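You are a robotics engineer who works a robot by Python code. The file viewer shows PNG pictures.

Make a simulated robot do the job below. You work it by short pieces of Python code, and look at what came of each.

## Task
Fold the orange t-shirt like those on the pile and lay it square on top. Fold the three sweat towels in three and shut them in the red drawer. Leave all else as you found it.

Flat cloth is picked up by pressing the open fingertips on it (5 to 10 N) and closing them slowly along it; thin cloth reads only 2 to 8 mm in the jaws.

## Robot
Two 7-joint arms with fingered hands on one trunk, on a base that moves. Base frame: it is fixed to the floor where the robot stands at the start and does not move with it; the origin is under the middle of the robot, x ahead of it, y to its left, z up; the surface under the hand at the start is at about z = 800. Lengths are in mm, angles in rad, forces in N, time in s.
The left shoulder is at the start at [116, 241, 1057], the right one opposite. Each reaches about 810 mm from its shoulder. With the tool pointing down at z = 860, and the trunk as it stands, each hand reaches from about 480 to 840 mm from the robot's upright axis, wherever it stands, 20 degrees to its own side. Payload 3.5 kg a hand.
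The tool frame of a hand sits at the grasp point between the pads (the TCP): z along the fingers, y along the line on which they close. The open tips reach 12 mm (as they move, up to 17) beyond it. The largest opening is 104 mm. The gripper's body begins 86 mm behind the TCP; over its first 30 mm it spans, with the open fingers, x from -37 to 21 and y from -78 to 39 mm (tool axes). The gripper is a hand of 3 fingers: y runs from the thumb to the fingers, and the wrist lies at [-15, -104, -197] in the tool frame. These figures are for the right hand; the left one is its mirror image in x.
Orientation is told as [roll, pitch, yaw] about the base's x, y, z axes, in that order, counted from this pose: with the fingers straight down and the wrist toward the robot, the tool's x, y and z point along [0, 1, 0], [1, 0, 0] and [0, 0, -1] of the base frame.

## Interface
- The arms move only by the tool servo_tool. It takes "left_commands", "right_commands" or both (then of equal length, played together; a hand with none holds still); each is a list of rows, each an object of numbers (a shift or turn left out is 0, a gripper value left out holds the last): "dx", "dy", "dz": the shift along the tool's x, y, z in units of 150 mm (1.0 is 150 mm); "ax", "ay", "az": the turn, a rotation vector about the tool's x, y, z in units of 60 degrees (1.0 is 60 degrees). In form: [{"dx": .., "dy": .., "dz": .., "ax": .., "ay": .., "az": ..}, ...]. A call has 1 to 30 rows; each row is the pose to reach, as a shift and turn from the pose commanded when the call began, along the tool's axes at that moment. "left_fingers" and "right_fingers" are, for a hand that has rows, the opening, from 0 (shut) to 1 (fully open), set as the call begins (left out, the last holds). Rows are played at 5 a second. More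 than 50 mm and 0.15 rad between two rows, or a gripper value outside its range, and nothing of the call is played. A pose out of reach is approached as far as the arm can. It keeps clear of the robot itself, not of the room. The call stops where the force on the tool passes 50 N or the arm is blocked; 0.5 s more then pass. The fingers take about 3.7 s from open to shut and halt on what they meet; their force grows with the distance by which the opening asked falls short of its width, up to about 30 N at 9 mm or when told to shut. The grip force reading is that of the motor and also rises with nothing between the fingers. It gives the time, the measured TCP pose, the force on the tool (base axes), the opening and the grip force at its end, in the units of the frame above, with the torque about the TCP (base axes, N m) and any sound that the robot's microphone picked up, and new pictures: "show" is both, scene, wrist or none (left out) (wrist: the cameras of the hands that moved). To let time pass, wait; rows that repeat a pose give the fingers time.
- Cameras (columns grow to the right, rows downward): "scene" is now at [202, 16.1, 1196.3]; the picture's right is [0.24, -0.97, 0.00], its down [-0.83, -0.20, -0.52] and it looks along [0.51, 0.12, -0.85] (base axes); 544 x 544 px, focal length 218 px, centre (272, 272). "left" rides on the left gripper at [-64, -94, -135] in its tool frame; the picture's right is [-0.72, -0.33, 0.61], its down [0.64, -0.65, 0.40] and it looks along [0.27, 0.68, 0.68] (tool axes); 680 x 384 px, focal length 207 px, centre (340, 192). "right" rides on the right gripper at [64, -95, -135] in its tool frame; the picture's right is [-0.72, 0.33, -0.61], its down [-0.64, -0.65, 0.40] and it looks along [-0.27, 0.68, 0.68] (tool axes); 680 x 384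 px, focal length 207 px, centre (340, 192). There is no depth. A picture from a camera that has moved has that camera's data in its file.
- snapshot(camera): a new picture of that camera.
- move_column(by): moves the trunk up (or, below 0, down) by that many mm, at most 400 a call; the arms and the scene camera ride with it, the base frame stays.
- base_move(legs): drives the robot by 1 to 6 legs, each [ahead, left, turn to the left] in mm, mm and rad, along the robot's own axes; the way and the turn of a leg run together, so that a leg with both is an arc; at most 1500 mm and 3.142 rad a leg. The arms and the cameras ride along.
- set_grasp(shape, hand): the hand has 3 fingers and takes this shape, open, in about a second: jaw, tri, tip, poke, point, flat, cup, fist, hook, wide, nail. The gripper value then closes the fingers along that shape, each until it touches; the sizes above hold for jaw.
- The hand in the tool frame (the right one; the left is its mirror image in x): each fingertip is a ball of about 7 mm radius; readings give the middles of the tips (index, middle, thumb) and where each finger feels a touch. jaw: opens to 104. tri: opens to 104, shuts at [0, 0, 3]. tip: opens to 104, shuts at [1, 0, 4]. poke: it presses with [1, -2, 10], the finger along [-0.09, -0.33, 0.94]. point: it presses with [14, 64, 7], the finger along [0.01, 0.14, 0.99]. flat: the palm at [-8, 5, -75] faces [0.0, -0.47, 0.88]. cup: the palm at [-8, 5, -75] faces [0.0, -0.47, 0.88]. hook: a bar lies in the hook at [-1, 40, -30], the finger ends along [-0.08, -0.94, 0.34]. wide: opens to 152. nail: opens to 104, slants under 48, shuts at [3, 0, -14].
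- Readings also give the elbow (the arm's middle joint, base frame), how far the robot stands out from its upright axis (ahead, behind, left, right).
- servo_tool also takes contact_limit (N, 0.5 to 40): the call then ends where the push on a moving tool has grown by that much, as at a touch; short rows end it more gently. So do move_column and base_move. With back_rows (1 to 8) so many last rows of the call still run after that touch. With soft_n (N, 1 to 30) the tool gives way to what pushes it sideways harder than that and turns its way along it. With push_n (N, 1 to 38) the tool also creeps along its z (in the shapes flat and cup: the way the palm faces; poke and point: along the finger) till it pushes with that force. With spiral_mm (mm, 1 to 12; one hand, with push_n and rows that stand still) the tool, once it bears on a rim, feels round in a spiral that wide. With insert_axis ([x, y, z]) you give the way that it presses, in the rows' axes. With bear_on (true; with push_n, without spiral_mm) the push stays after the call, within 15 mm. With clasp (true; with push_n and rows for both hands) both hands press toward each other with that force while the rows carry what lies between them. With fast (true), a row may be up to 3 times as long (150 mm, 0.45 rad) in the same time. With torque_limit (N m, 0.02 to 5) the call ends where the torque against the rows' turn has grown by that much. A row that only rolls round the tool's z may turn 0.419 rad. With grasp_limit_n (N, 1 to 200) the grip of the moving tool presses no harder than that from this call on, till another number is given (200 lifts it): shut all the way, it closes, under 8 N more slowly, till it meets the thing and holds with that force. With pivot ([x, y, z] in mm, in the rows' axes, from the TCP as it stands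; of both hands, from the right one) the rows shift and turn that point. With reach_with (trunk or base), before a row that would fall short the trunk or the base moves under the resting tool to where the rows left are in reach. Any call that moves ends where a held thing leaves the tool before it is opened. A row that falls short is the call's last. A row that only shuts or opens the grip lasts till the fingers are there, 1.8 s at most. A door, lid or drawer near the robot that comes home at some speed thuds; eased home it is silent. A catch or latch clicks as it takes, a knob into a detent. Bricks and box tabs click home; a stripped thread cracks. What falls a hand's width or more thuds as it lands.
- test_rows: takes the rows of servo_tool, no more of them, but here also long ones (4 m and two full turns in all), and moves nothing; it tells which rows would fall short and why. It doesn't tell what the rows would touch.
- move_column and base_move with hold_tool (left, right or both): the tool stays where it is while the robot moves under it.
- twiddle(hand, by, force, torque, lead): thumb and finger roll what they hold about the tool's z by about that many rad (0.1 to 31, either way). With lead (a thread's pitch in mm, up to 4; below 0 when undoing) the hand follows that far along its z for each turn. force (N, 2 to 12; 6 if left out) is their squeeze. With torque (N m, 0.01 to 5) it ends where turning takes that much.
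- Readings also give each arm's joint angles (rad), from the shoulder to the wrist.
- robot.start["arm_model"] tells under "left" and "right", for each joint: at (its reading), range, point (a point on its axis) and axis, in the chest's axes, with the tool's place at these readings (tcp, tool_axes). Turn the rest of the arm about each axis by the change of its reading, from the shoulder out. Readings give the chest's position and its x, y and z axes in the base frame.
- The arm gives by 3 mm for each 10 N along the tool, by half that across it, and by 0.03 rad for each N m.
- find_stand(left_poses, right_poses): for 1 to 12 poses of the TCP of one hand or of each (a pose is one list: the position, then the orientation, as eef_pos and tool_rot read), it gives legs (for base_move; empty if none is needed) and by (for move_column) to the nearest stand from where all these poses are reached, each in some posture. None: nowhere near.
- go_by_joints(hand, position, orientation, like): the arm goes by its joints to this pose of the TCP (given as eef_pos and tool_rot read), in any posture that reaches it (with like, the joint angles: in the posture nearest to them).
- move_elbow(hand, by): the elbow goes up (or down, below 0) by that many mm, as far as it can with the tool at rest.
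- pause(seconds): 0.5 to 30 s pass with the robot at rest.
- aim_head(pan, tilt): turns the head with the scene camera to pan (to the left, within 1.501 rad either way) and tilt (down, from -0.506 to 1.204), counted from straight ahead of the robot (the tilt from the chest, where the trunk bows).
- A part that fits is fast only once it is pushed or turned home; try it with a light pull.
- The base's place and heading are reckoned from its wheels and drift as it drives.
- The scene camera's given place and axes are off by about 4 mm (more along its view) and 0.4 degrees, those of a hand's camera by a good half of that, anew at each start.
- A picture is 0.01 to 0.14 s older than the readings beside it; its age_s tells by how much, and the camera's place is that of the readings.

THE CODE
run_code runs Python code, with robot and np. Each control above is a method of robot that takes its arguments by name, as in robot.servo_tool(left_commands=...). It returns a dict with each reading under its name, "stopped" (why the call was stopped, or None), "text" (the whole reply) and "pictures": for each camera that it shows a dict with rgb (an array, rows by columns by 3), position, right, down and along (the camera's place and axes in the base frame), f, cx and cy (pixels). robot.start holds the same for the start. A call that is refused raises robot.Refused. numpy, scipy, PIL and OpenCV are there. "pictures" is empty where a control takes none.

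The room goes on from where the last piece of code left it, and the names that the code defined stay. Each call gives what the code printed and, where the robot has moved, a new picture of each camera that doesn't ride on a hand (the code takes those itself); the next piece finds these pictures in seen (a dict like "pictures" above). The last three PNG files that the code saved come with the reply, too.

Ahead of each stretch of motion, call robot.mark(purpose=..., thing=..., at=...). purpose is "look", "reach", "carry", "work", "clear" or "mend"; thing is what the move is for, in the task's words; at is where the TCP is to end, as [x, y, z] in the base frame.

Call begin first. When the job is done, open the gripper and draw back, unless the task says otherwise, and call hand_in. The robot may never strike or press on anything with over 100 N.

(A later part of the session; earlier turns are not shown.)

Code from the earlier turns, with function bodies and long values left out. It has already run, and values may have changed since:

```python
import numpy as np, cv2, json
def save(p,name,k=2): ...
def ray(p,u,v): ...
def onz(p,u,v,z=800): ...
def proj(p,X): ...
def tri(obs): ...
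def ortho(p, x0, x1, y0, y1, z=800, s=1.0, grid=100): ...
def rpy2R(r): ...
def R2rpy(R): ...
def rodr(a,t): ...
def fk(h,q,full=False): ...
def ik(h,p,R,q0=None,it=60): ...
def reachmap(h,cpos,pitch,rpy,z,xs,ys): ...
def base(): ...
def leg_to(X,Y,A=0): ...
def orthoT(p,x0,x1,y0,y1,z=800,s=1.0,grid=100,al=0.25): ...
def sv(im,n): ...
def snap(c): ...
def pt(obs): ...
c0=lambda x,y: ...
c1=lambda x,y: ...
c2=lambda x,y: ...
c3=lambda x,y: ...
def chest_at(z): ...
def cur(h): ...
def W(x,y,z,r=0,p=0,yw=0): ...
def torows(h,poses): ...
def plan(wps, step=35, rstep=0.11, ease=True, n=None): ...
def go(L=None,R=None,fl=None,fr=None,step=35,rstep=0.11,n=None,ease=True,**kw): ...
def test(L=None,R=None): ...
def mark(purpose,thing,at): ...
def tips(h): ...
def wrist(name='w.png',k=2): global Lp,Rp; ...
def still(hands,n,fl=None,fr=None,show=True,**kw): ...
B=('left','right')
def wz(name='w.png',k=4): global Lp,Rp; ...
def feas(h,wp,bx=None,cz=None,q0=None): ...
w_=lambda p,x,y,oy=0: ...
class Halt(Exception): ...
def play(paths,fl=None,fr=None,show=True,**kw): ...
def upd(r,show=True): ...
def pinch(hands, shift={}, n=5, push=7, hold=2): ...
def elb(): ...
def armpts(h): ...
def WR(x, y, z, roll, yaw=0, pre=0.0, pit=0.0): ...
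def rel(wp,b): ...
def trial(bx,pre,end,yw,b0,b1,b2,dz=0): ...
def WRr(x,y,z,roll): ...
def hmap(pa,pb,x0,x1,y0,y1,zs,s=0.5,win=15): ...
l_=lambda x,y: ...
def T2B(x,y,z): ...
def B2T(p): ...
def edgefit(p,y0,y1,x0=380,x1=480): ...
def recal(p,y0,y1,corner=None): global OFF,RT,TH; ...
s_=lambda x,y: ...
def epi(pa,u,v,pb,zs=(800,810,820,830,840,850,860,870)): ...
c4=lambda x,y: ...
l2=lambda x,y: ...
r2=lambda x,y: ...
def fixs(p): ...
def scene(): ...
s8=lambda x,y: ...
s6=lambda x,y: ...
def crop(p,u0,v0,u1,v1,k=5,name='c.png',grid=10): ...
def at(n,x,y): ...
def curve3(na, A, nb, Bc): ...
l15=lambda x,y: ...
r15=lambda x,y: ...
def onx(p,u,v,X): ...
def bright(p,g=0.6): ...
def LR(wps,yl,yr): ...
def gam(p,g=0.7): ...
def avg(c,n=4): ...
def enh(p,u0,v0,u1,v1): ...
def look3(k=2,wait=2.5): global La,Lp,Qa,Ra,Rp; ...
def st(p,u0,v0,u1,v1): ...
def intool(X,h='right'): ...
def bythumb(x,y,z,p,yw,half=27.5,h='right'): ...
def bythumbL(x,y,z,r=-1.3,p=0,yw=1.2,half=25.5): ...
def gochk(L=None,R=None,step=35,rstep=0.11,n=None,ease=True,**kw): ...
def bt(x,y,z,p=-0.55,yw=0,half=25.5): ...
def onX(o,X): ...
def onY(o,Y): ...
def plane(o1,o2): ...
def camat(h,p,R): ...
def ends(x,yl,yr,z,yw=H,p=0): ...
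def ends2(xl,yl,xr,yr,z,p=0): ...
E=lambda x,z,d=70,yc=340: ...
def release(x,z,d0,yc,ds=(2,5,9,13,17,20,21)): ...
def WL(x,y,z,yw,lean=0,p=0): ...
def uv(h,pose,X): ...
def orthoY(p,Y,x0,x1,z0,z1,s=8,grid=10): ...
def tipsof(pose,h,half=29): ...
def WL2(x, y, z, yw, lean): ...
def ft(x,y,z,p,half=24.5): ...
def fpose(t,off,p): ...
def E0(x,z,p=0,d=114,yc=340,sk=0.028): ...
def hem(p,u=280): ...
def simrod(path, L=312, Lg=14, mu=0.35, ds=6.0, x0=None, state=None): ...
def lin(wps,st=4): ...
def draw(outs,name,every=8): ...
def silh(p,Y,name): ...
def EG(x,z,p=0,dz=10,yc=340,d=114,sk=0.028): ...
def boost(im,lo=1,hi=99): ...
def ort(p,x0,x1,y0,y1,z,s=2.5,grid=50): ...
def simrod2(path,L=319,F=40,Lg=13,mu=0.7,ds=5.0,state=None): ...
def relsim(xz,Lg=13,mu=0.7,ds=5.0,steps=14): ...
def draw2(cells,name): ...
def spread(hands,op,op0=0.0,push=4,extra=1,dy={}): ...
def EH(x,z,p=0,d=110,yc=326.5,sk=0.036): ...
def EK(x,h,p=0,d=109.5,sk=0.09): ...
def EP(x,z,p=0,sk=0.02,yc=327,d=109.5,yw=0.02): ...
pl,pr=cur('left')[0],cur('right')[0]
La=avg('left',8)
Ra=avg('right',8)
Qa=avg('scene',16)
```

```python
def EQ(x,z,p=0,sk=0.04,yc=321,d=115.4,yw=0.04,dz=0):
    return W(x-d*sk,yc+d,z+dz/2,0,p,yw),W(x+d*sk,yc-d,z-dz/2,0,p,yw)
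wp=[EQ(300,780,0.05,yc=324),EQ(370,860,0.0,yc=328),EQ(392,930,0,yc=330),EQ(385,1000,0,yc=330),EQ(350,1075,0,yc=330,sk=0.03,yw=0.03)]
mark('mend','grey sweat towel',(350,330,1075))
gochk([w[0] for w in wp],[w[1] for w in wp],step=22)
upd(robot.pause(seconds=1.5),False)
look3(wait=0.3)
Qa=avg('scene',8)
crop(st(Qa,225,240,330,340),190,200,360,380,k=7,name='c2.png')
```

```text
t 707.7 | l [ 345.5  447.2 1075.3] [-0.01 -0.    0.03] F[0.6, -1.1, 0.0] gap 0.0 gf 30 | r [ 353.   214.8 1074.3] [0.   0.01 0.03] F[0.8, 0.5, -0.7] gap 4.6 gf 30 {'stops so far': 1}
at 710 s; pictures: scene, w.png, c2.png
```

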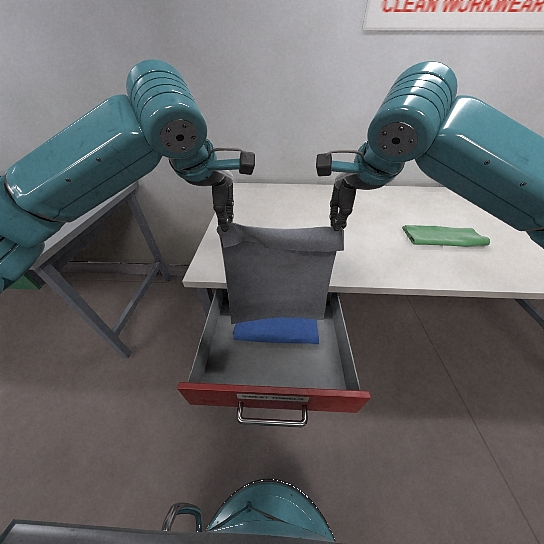

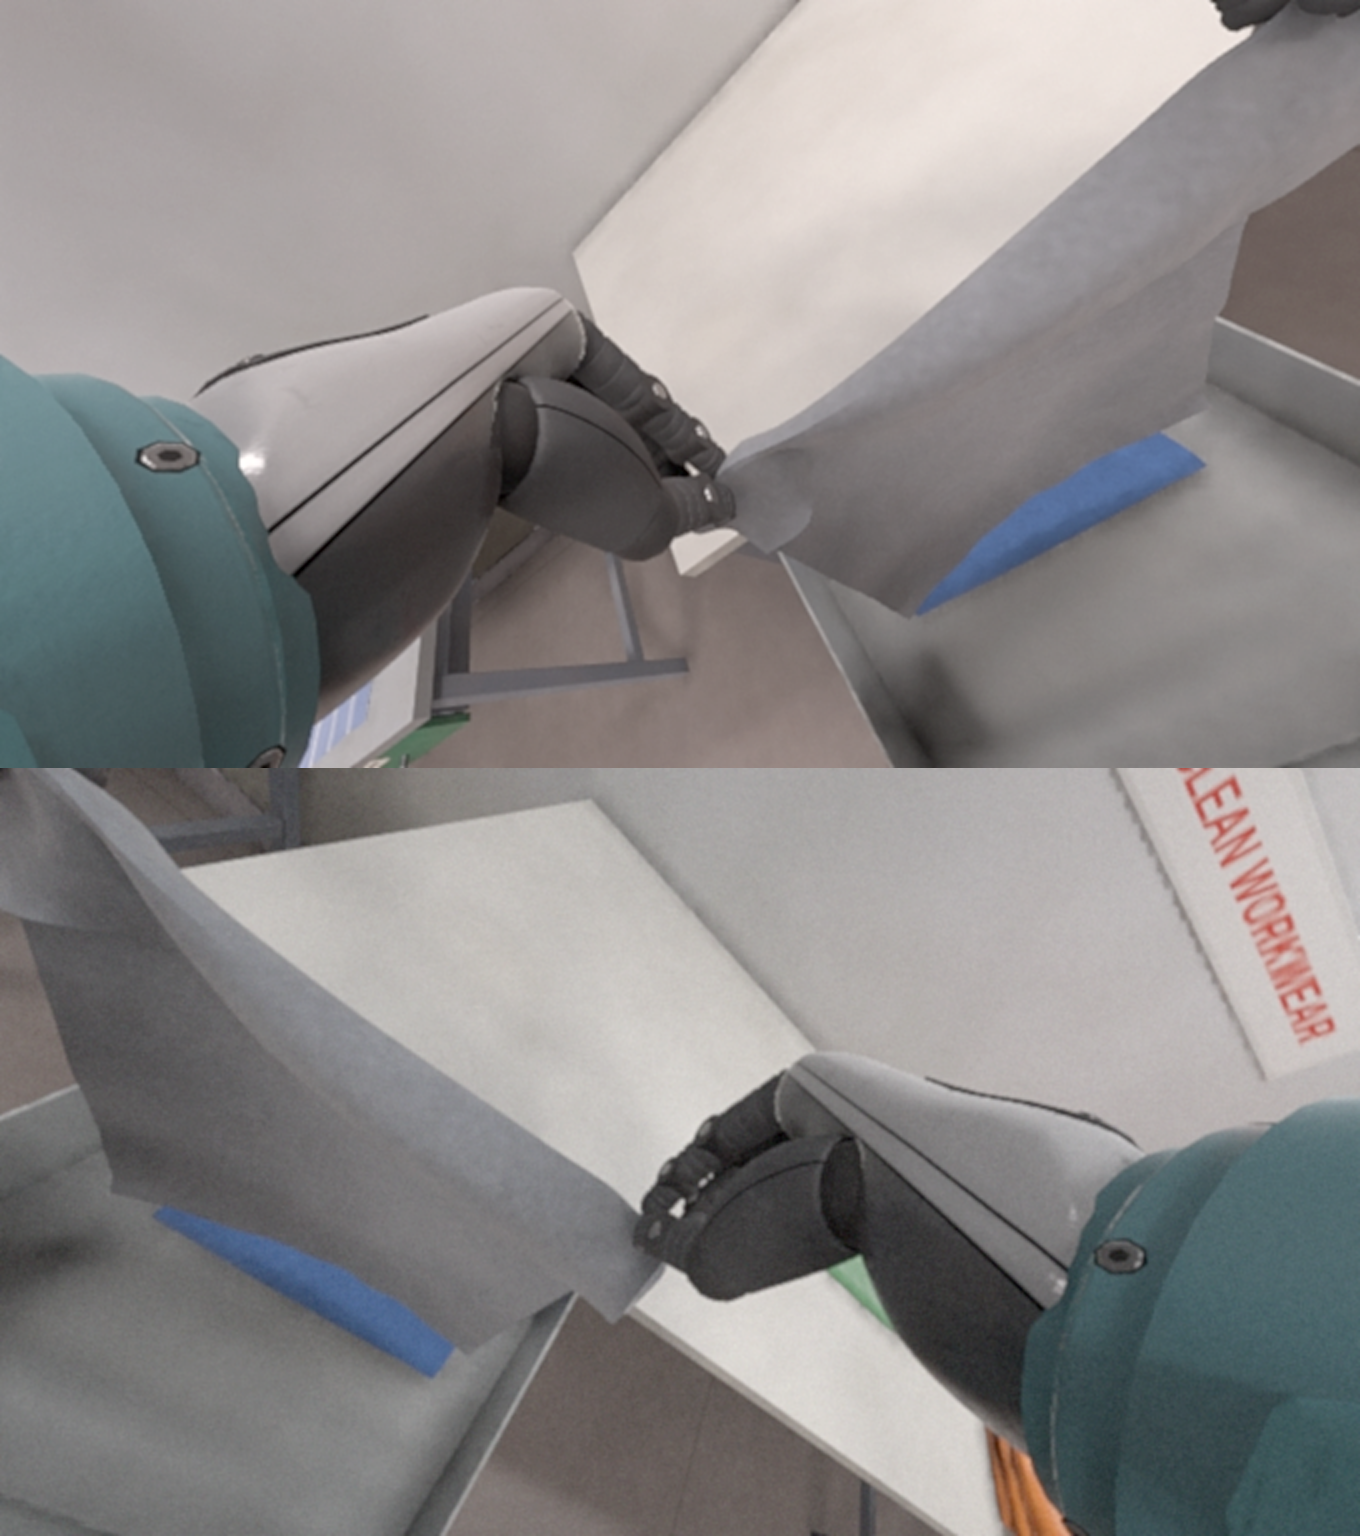

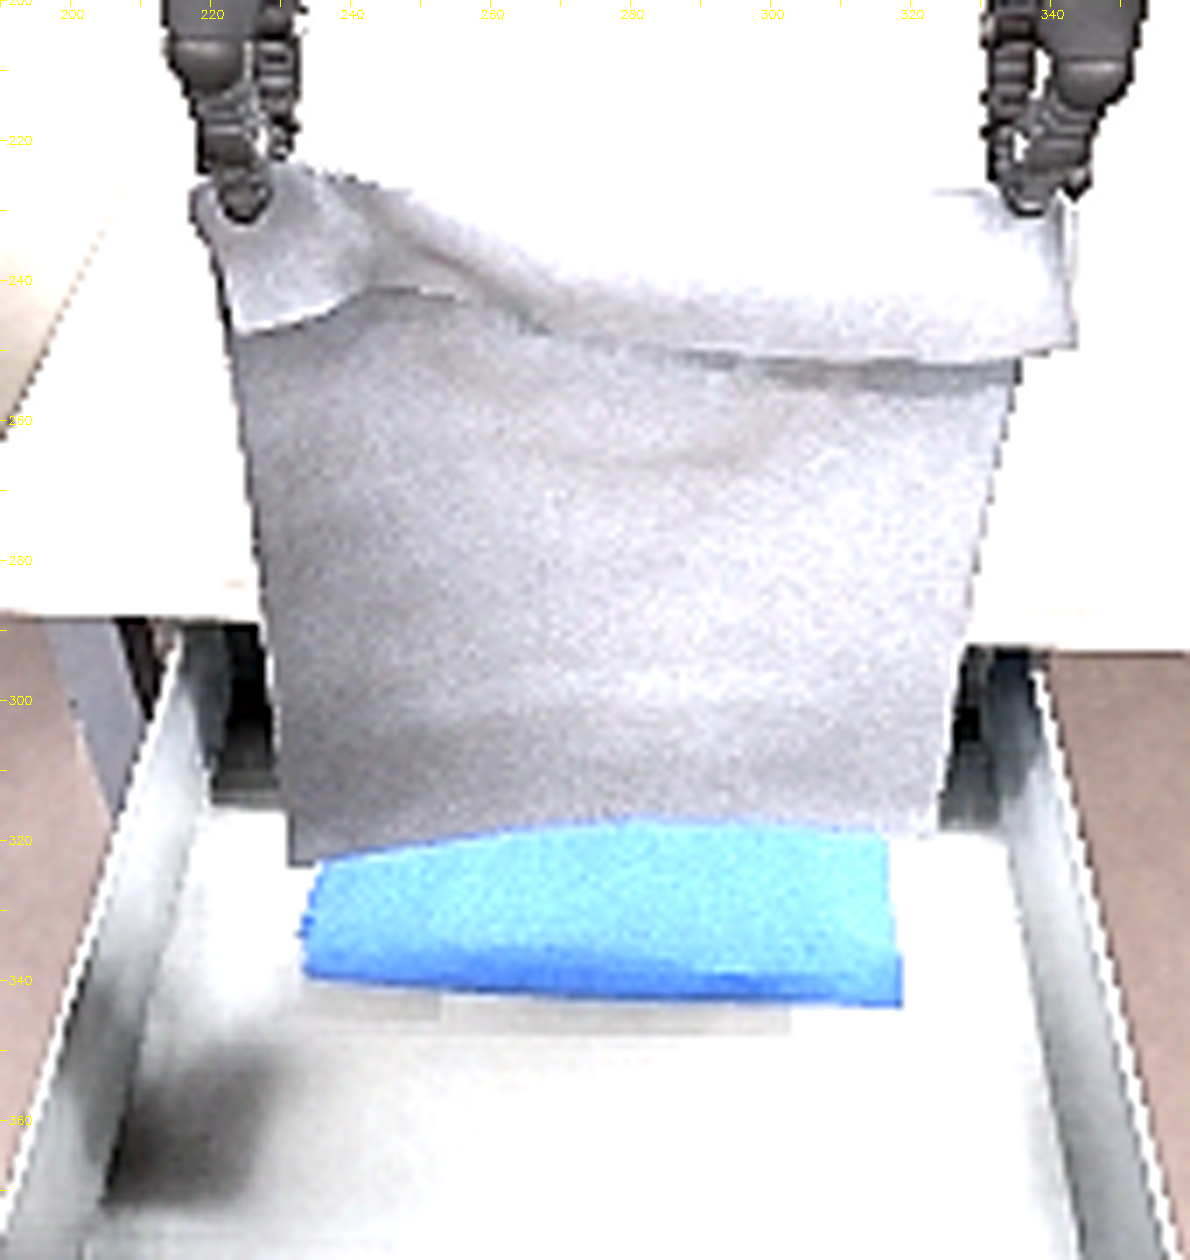

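```python
La=avg('left',8);Ra=avg('right',8);Qa=avg('scene',16)
crop(st(La,440,170,620,300),430,140,640,330,k=6,name='c0.png')
crop(st(Ra,50,180,250,300),40,170,300,320,k=5,name='c1.png')
print('BL',pt([(Qa,231,323.5),(La,455.5,309)]),pt([(Ra,56,212),(La,455.5,309)]))
print('BR',pt([(Qa,323.5,319.5),(Ra,233,293)]),pt([(La,603,204),(Ra,233,293)]))
print('TL',pt([(Qa,224,247.5),(La,385,277)]),'TR',pt([(Qa,343.5,249.5),(Ra,306,277)]))
print(cur('left')[0],cur('right')[0])
```

```text
BL (array([295.5, 462.3, 776.7]), [array([1., 0.]), array([-1.3,  1. ])]) (array([296.8, 460.1, 773.9]), [array([-0.6,  0.4]), array([-0.3, -0.4])])
BR (array([328.4, 200.6, 776.8]), [array([-0.3, -0. ]), array([0.4, 0.4])]) (array([327.4, 201.6, 776.2]), [array([-0.9, -0.6]), array([-0.5,  0.7])])
TL (array([ 312.8,  450.1, 1033.7]), [array([0.1, 0. ]), array([-0.2,  0.1])]) TR (array([ 327.1,  199.2, 1031.5]), [array([-0.2,  0.1]), array([0.4, 0.3])])
[ 345.60704274  447.19775634 1075.2       ] [ 352.96318354  214.91573553 1074.4       ]
at 710 s; pictures: c0.png, c1.png
```

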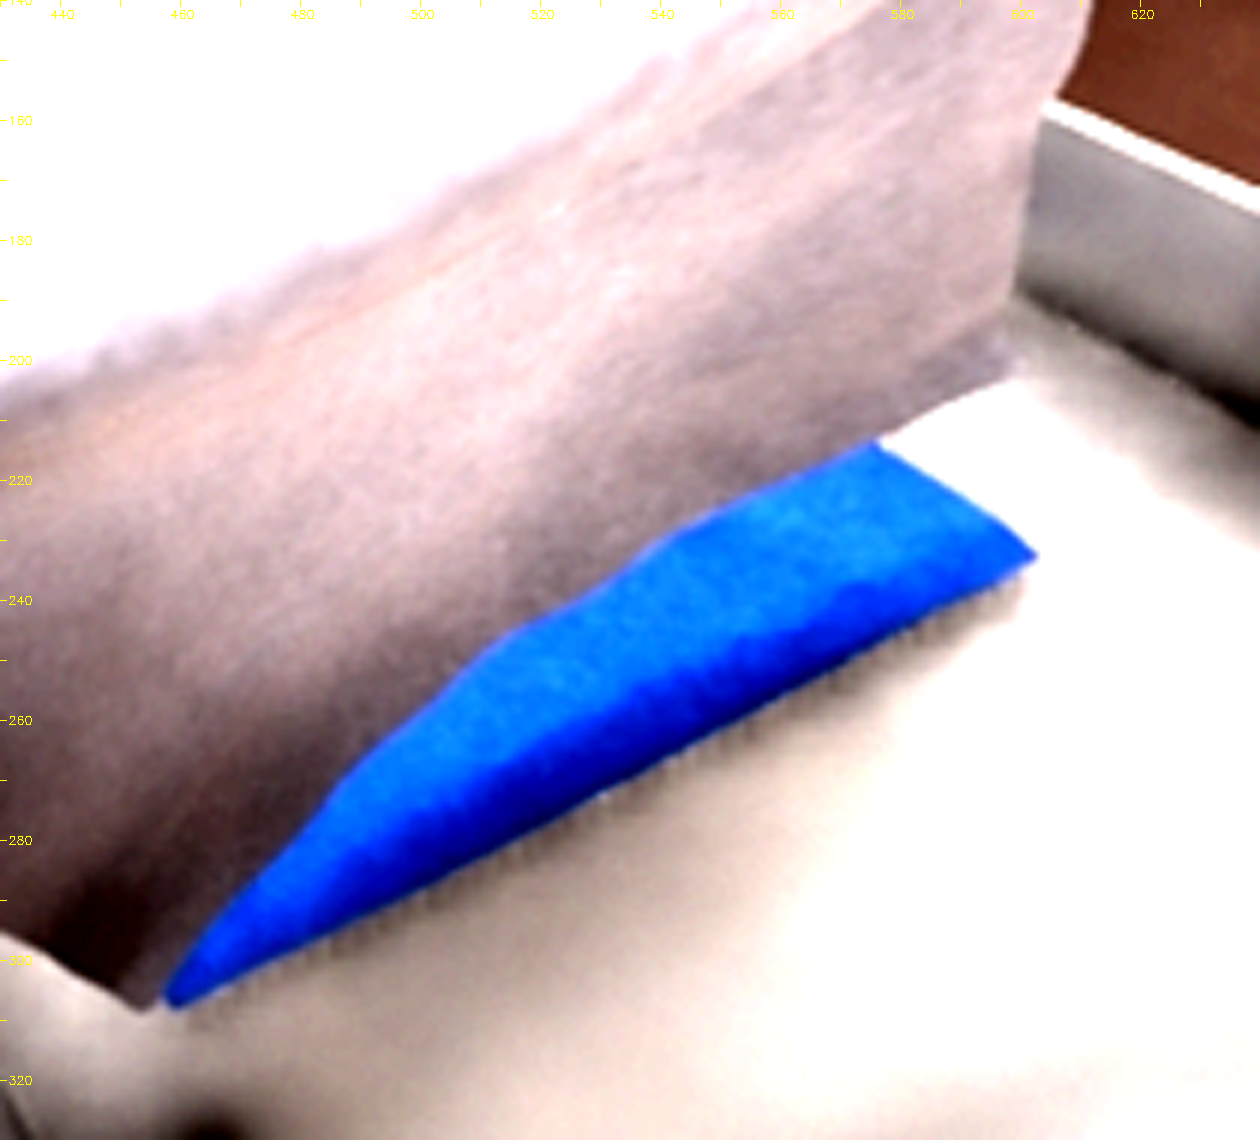

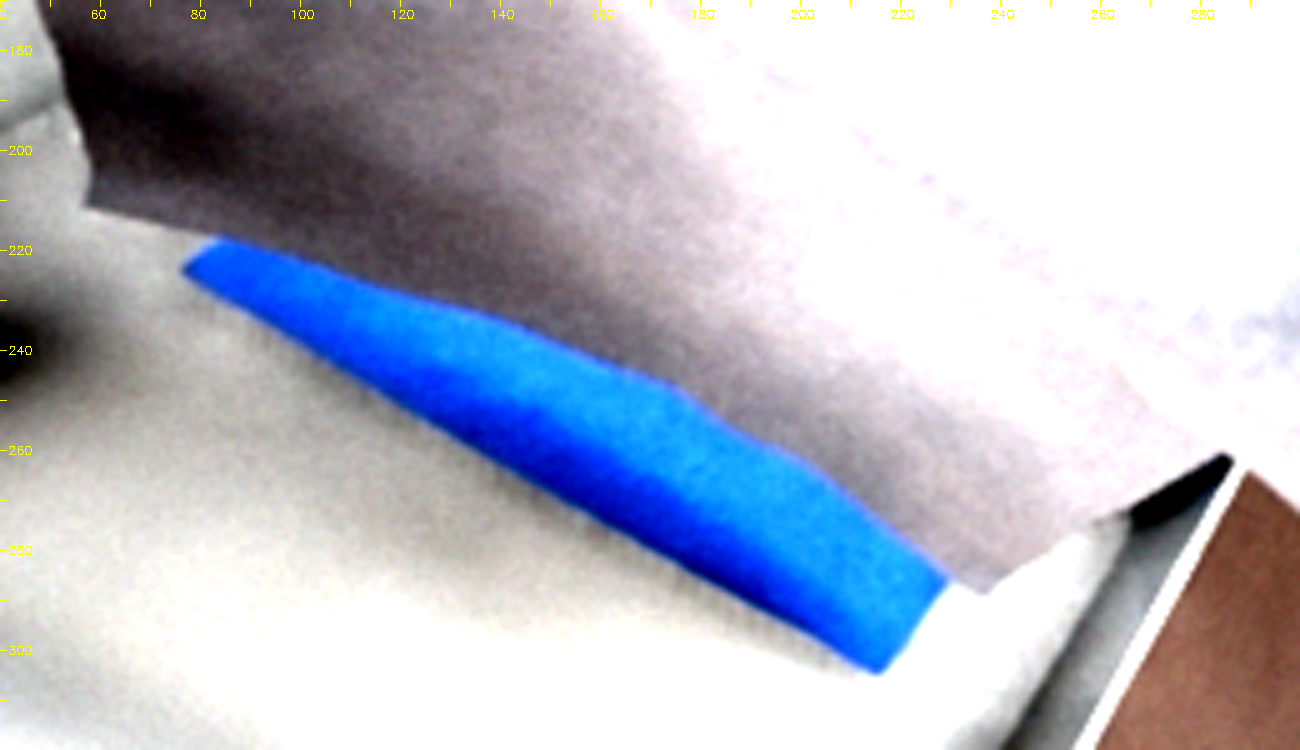

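```python
wp=[EQ(312,1020,0,sk=-0.02,yc=332,yw=0.02),EQ(298,981,0,sk=-0.04,yc=333,yw=0.01),EQ(313,964,0,sk=-0.03,yc=333,yw=0.01),EQ(370,912,0,sk=0.01,yc=334,yw=0.02),EQ(420,862,0,sk=0.028,yc=335,yw=0.028)]
mark('work','grey sweat towel',(420,335,862))
gochk([w[0] for w in wp],[w[1] for w in wp],step=12)
look3(wait=0.8)
Qa=avg('scene',8);La=avg('left',4);Ra=avg('right',4)
sv(np.vstack([ort(q,230,450,140,530,676,s=2.2) for q in (La,Ra,Qa)]),'o.png')
```

```text
t 715.9 | l [417.9 451.3 861.5] [ 0.   -0.    0.02] F[-0.2, -0.3, 0.3] gap 0.0 gf 30 | r [424.5 219.3 862.3] [ 0.   -0.    0.02] F[0.0, 0.6, 0.2] gap 4.4 gf 30 {'stops so far': 1}
at 716 s; pictures: scene, w.png, o.png
```

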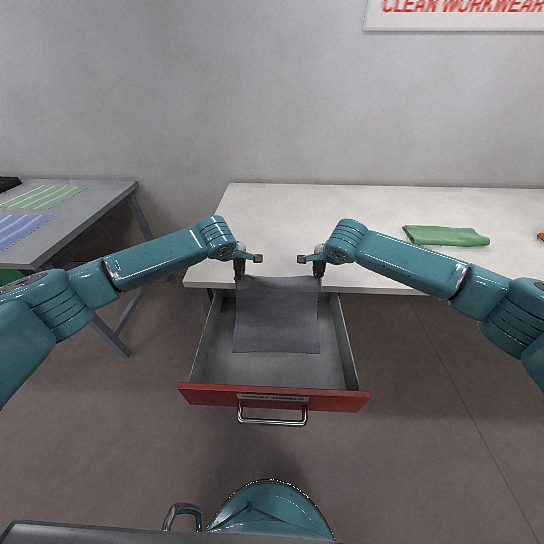

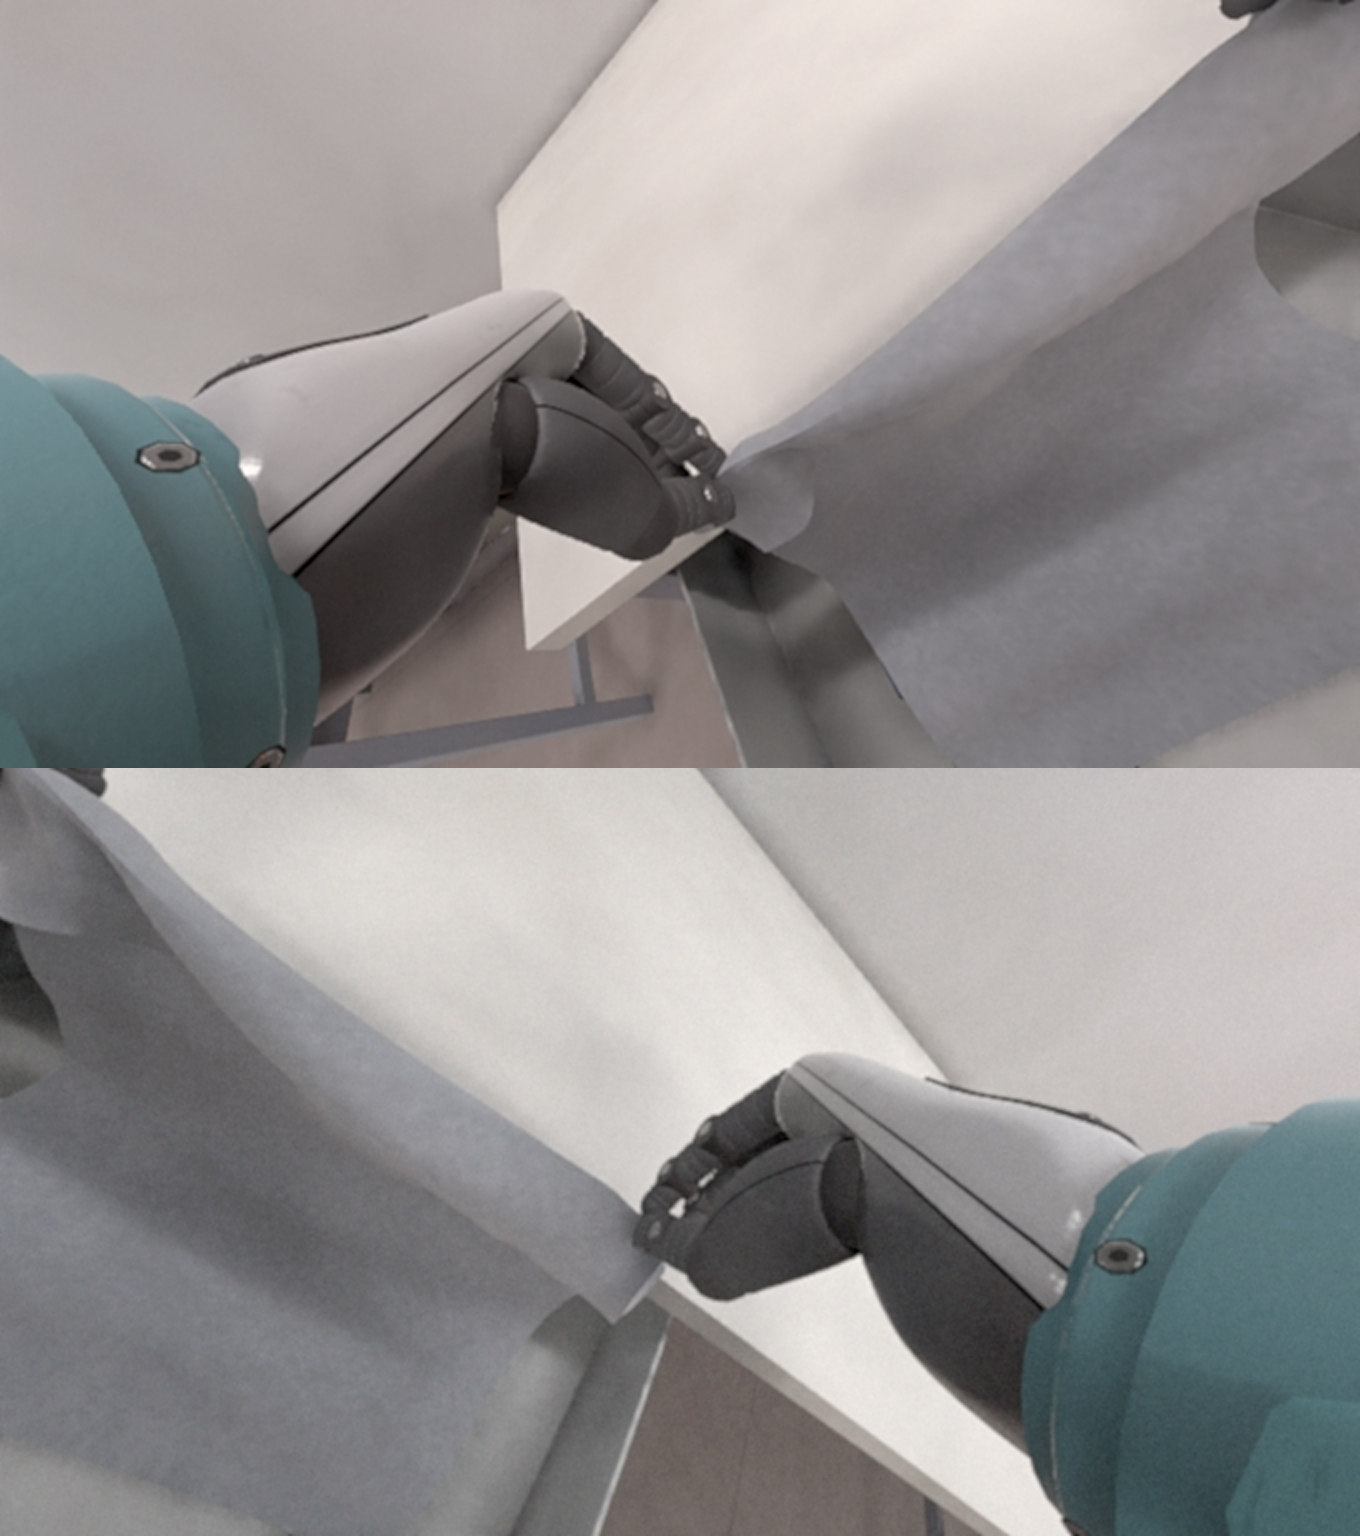

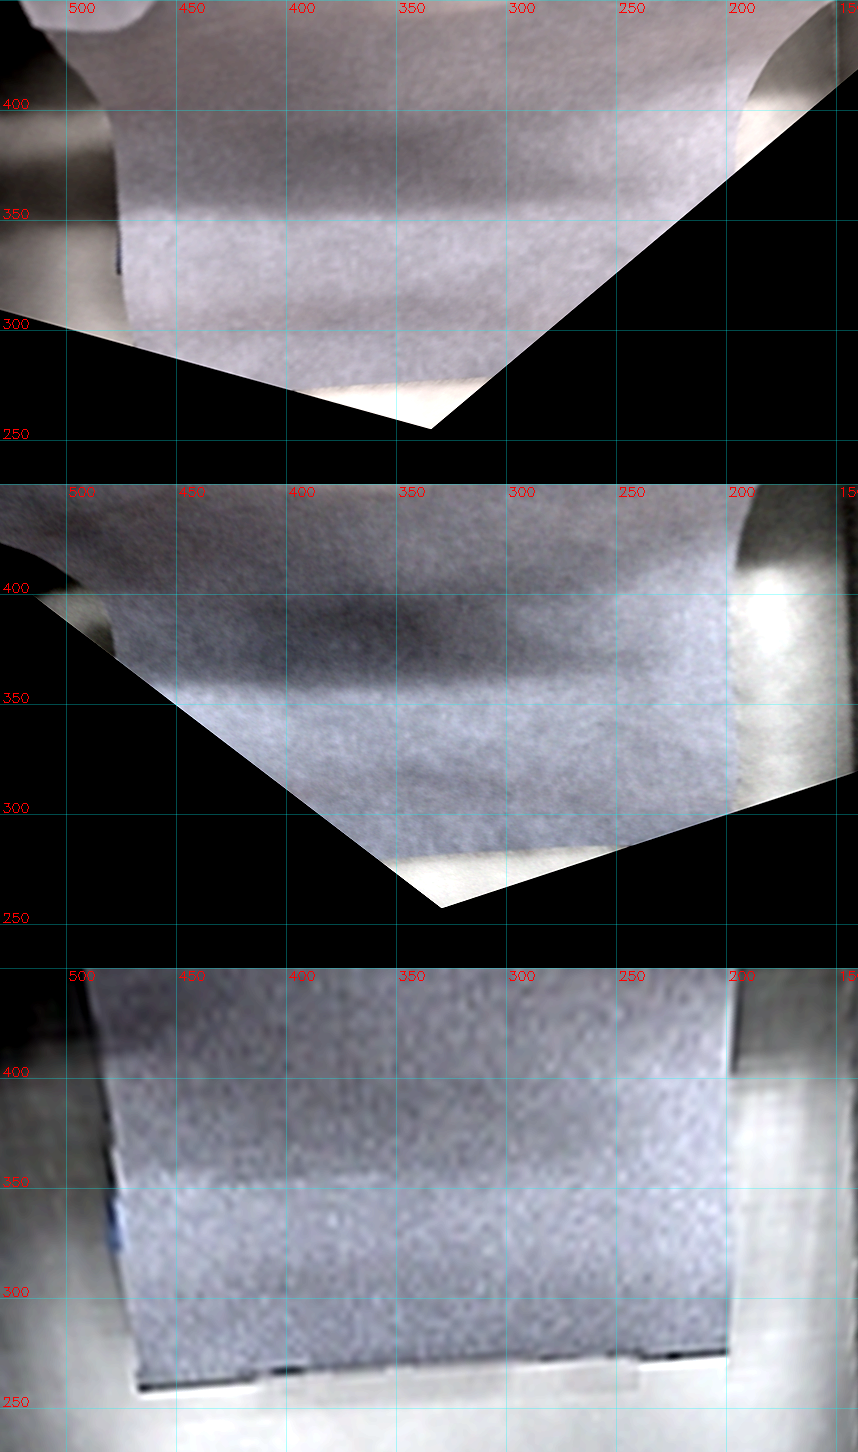

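```python
o1,s1=simrod(lin([(0,313),(20,304),(143,183)]),L=312,Lg=13,mu=1.0,ds=5)
outs=[]
for tail in ([(124,184),(100,168),(50,118),(0,68)],[(128,192),(100,172),(50,120),(0,68)]):
    o,_=simrod(lin([(143,183)]+tail),L=312,Lg=13,mu=1.0,ds=5,state=s1);outs.append(o)
draw(outs,'sim.png',every=6)
```

```text
at 716 s; pictures: sim.png
```

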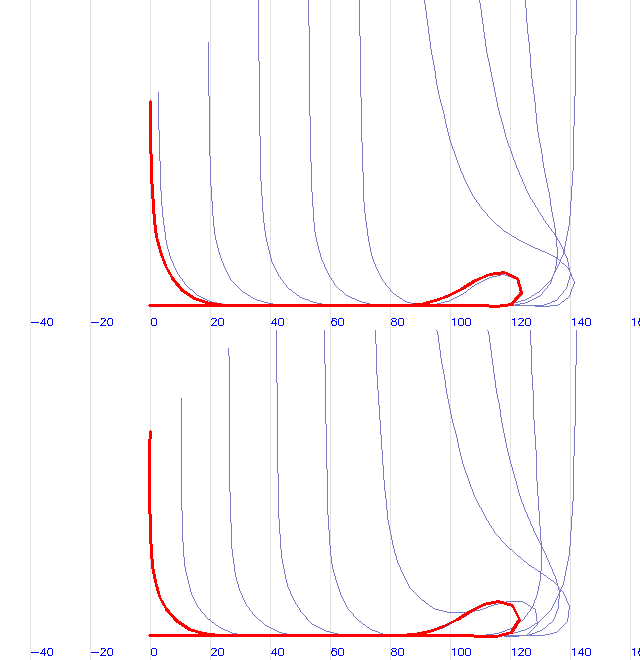

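```python
k=dict(sk=0.045,yc=334,yw=0.035)
wp=[EQ(400,862,0,sk=0.035,yc=335,yw=0.03),EQ(376,846,0,**k),EQ(326,796,0,**k),EQ(278,746,0,**k),EQ(243,718,0,**k),EQ(240,703,0,**k),EQ(252,690,0,**k),EQ(263,682,0,**k)]
mark('work','grey sweat towel',(263,334,682))
gochk([w[0] for w in wp],[w[1] for w in wp],step=11)
look3(wait=0.5)
La=avg('left',5);Ra=avg('right',5)
sv(np.vstack([ort(q,150,450,150,510,660,s=2.4,grid=50) for q in (La,Ra)]),'o.png')
```

```text
t 722.7 | l [256.8 448.1 682.4] [0.   0.   0.04] F[-0.3, -0.3, 1.0] gap 0.0 gf 30 | r [268.1 217.1 682.1] [-0.01  0.    0.04] F[-0.1, 0.3, 0.2] gap 4.4 gf 30 {'stops so far': 1}
at 723 s; pictures: scene, w.png, o.png
```

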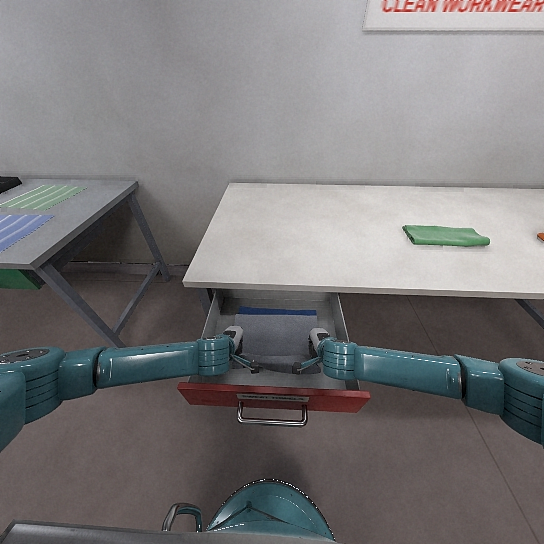

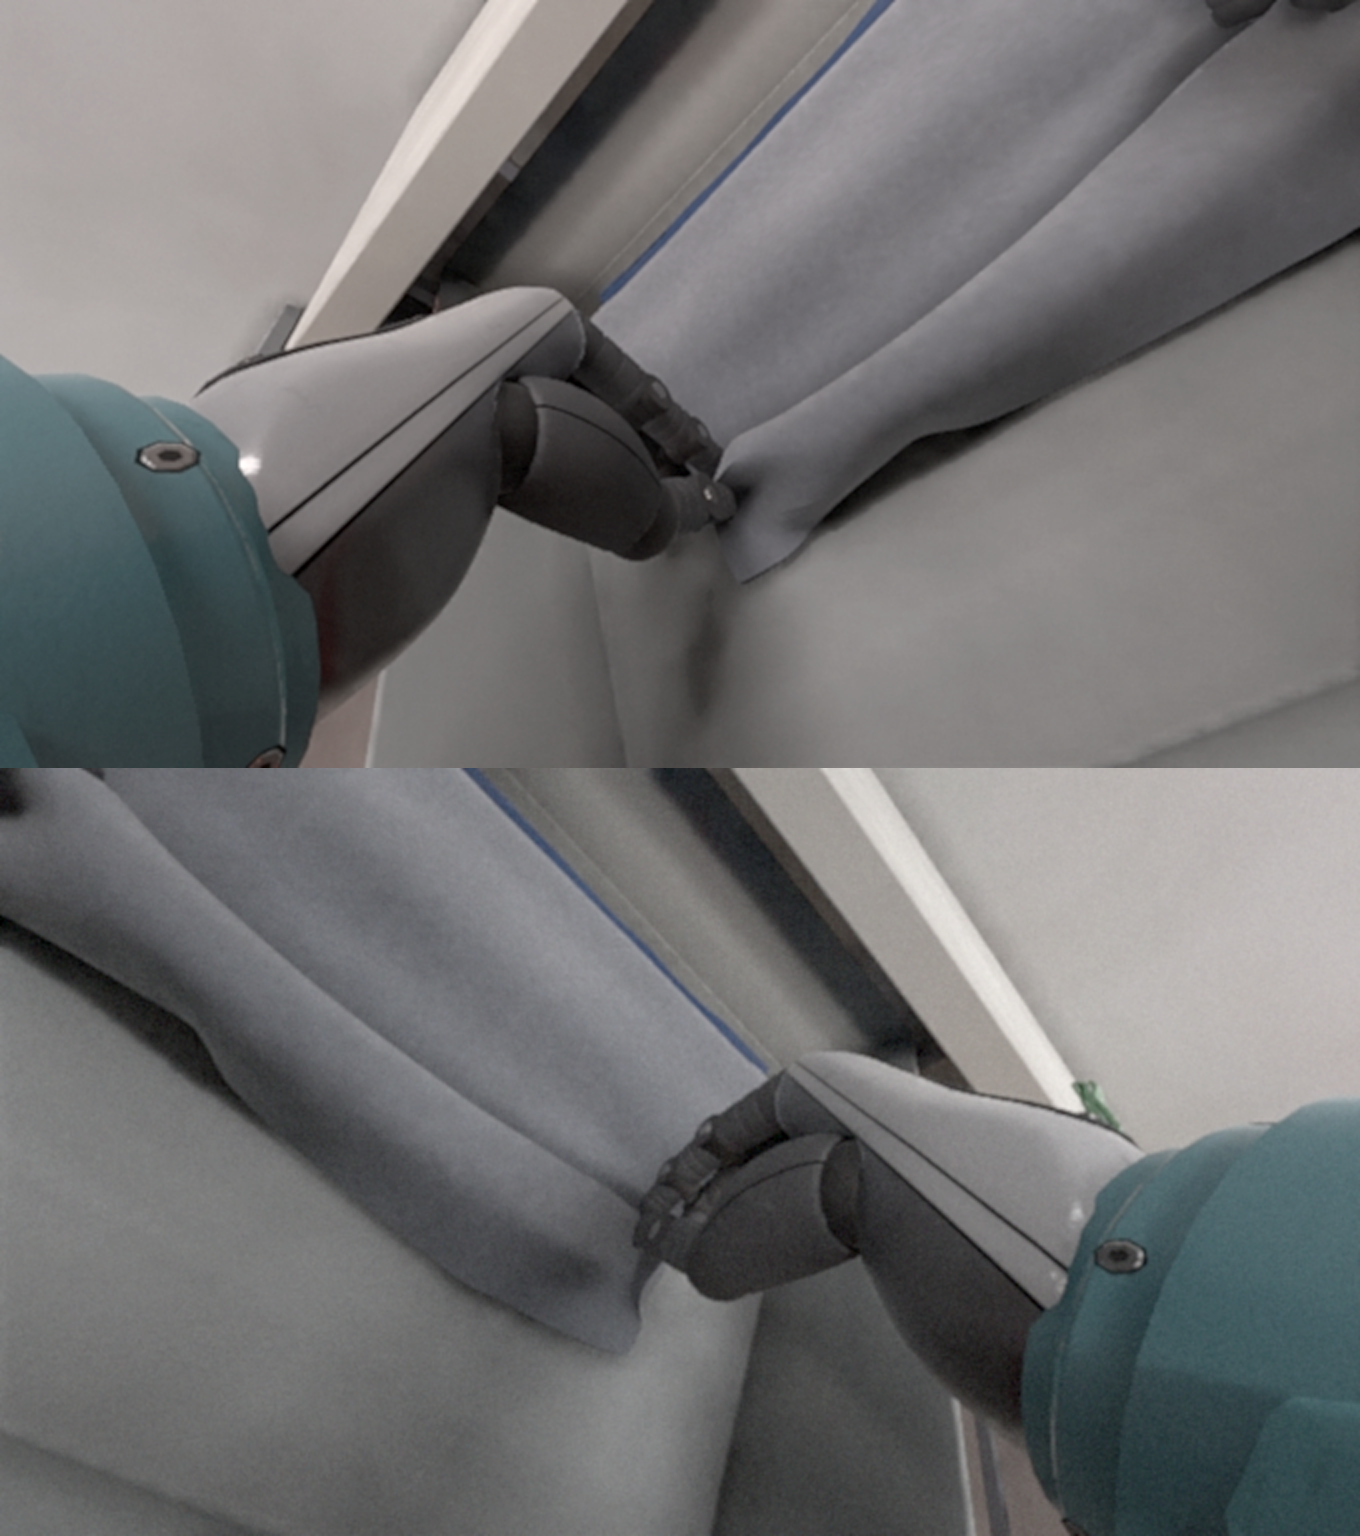

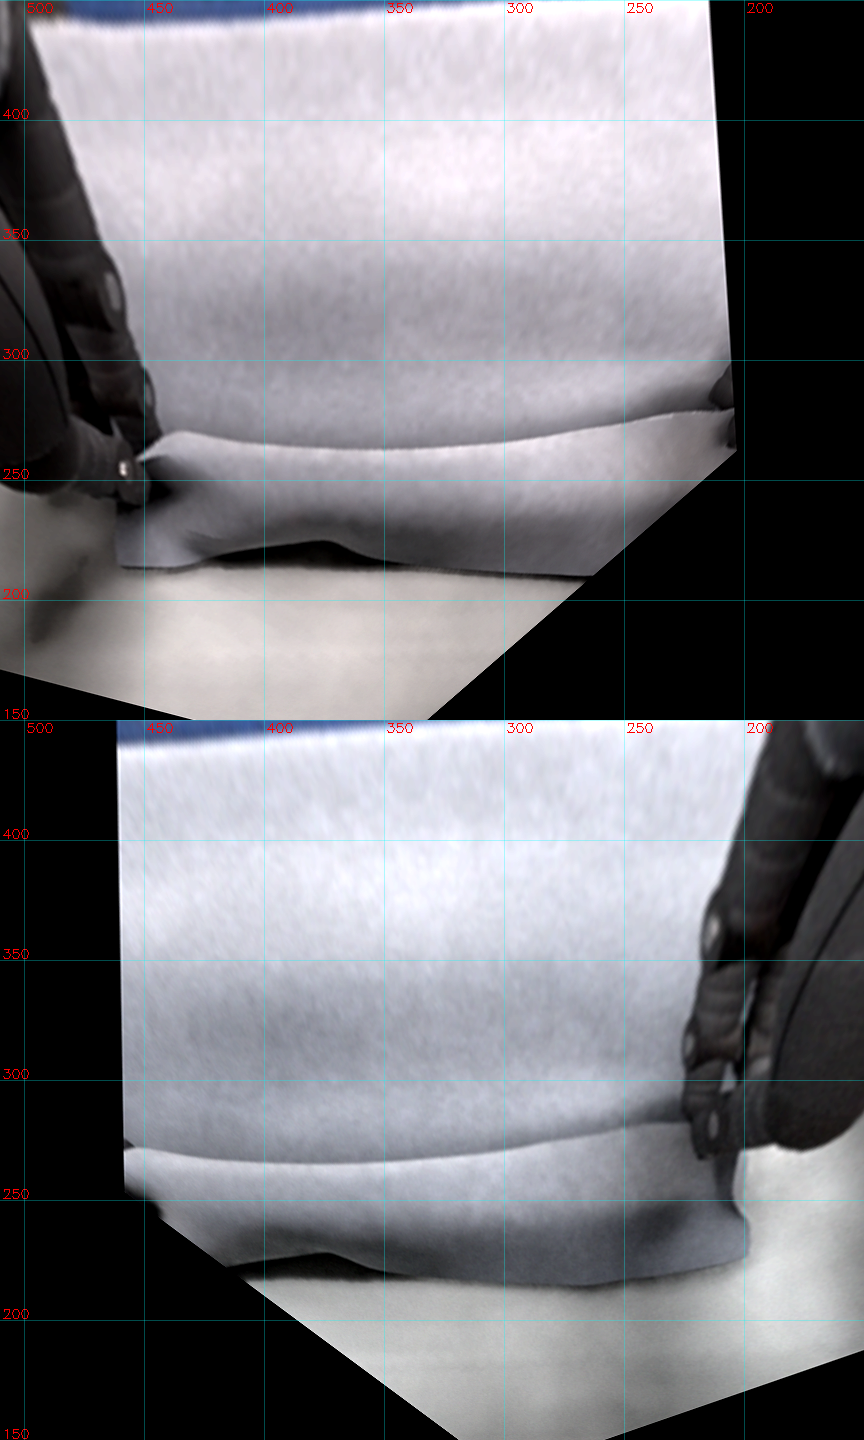

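```python
La=avg('left',12);Ra=avg('right',12)
crop(st(La,400,190,540,260),350,160,560,300,k=7,name='c0.png')
crop(st(Ra,20,60,160,180),0,20,200,200,k=7,name='c1.png')
print(pt([(La,458,219),(Ra,99,131)]))
```

```text
(array([228.4, 374.1, 655.2]), [array([-1.5, -1.6]), array([-2.4,  1.5])])
at 723 s; pictures: c0.png, c1.png
```

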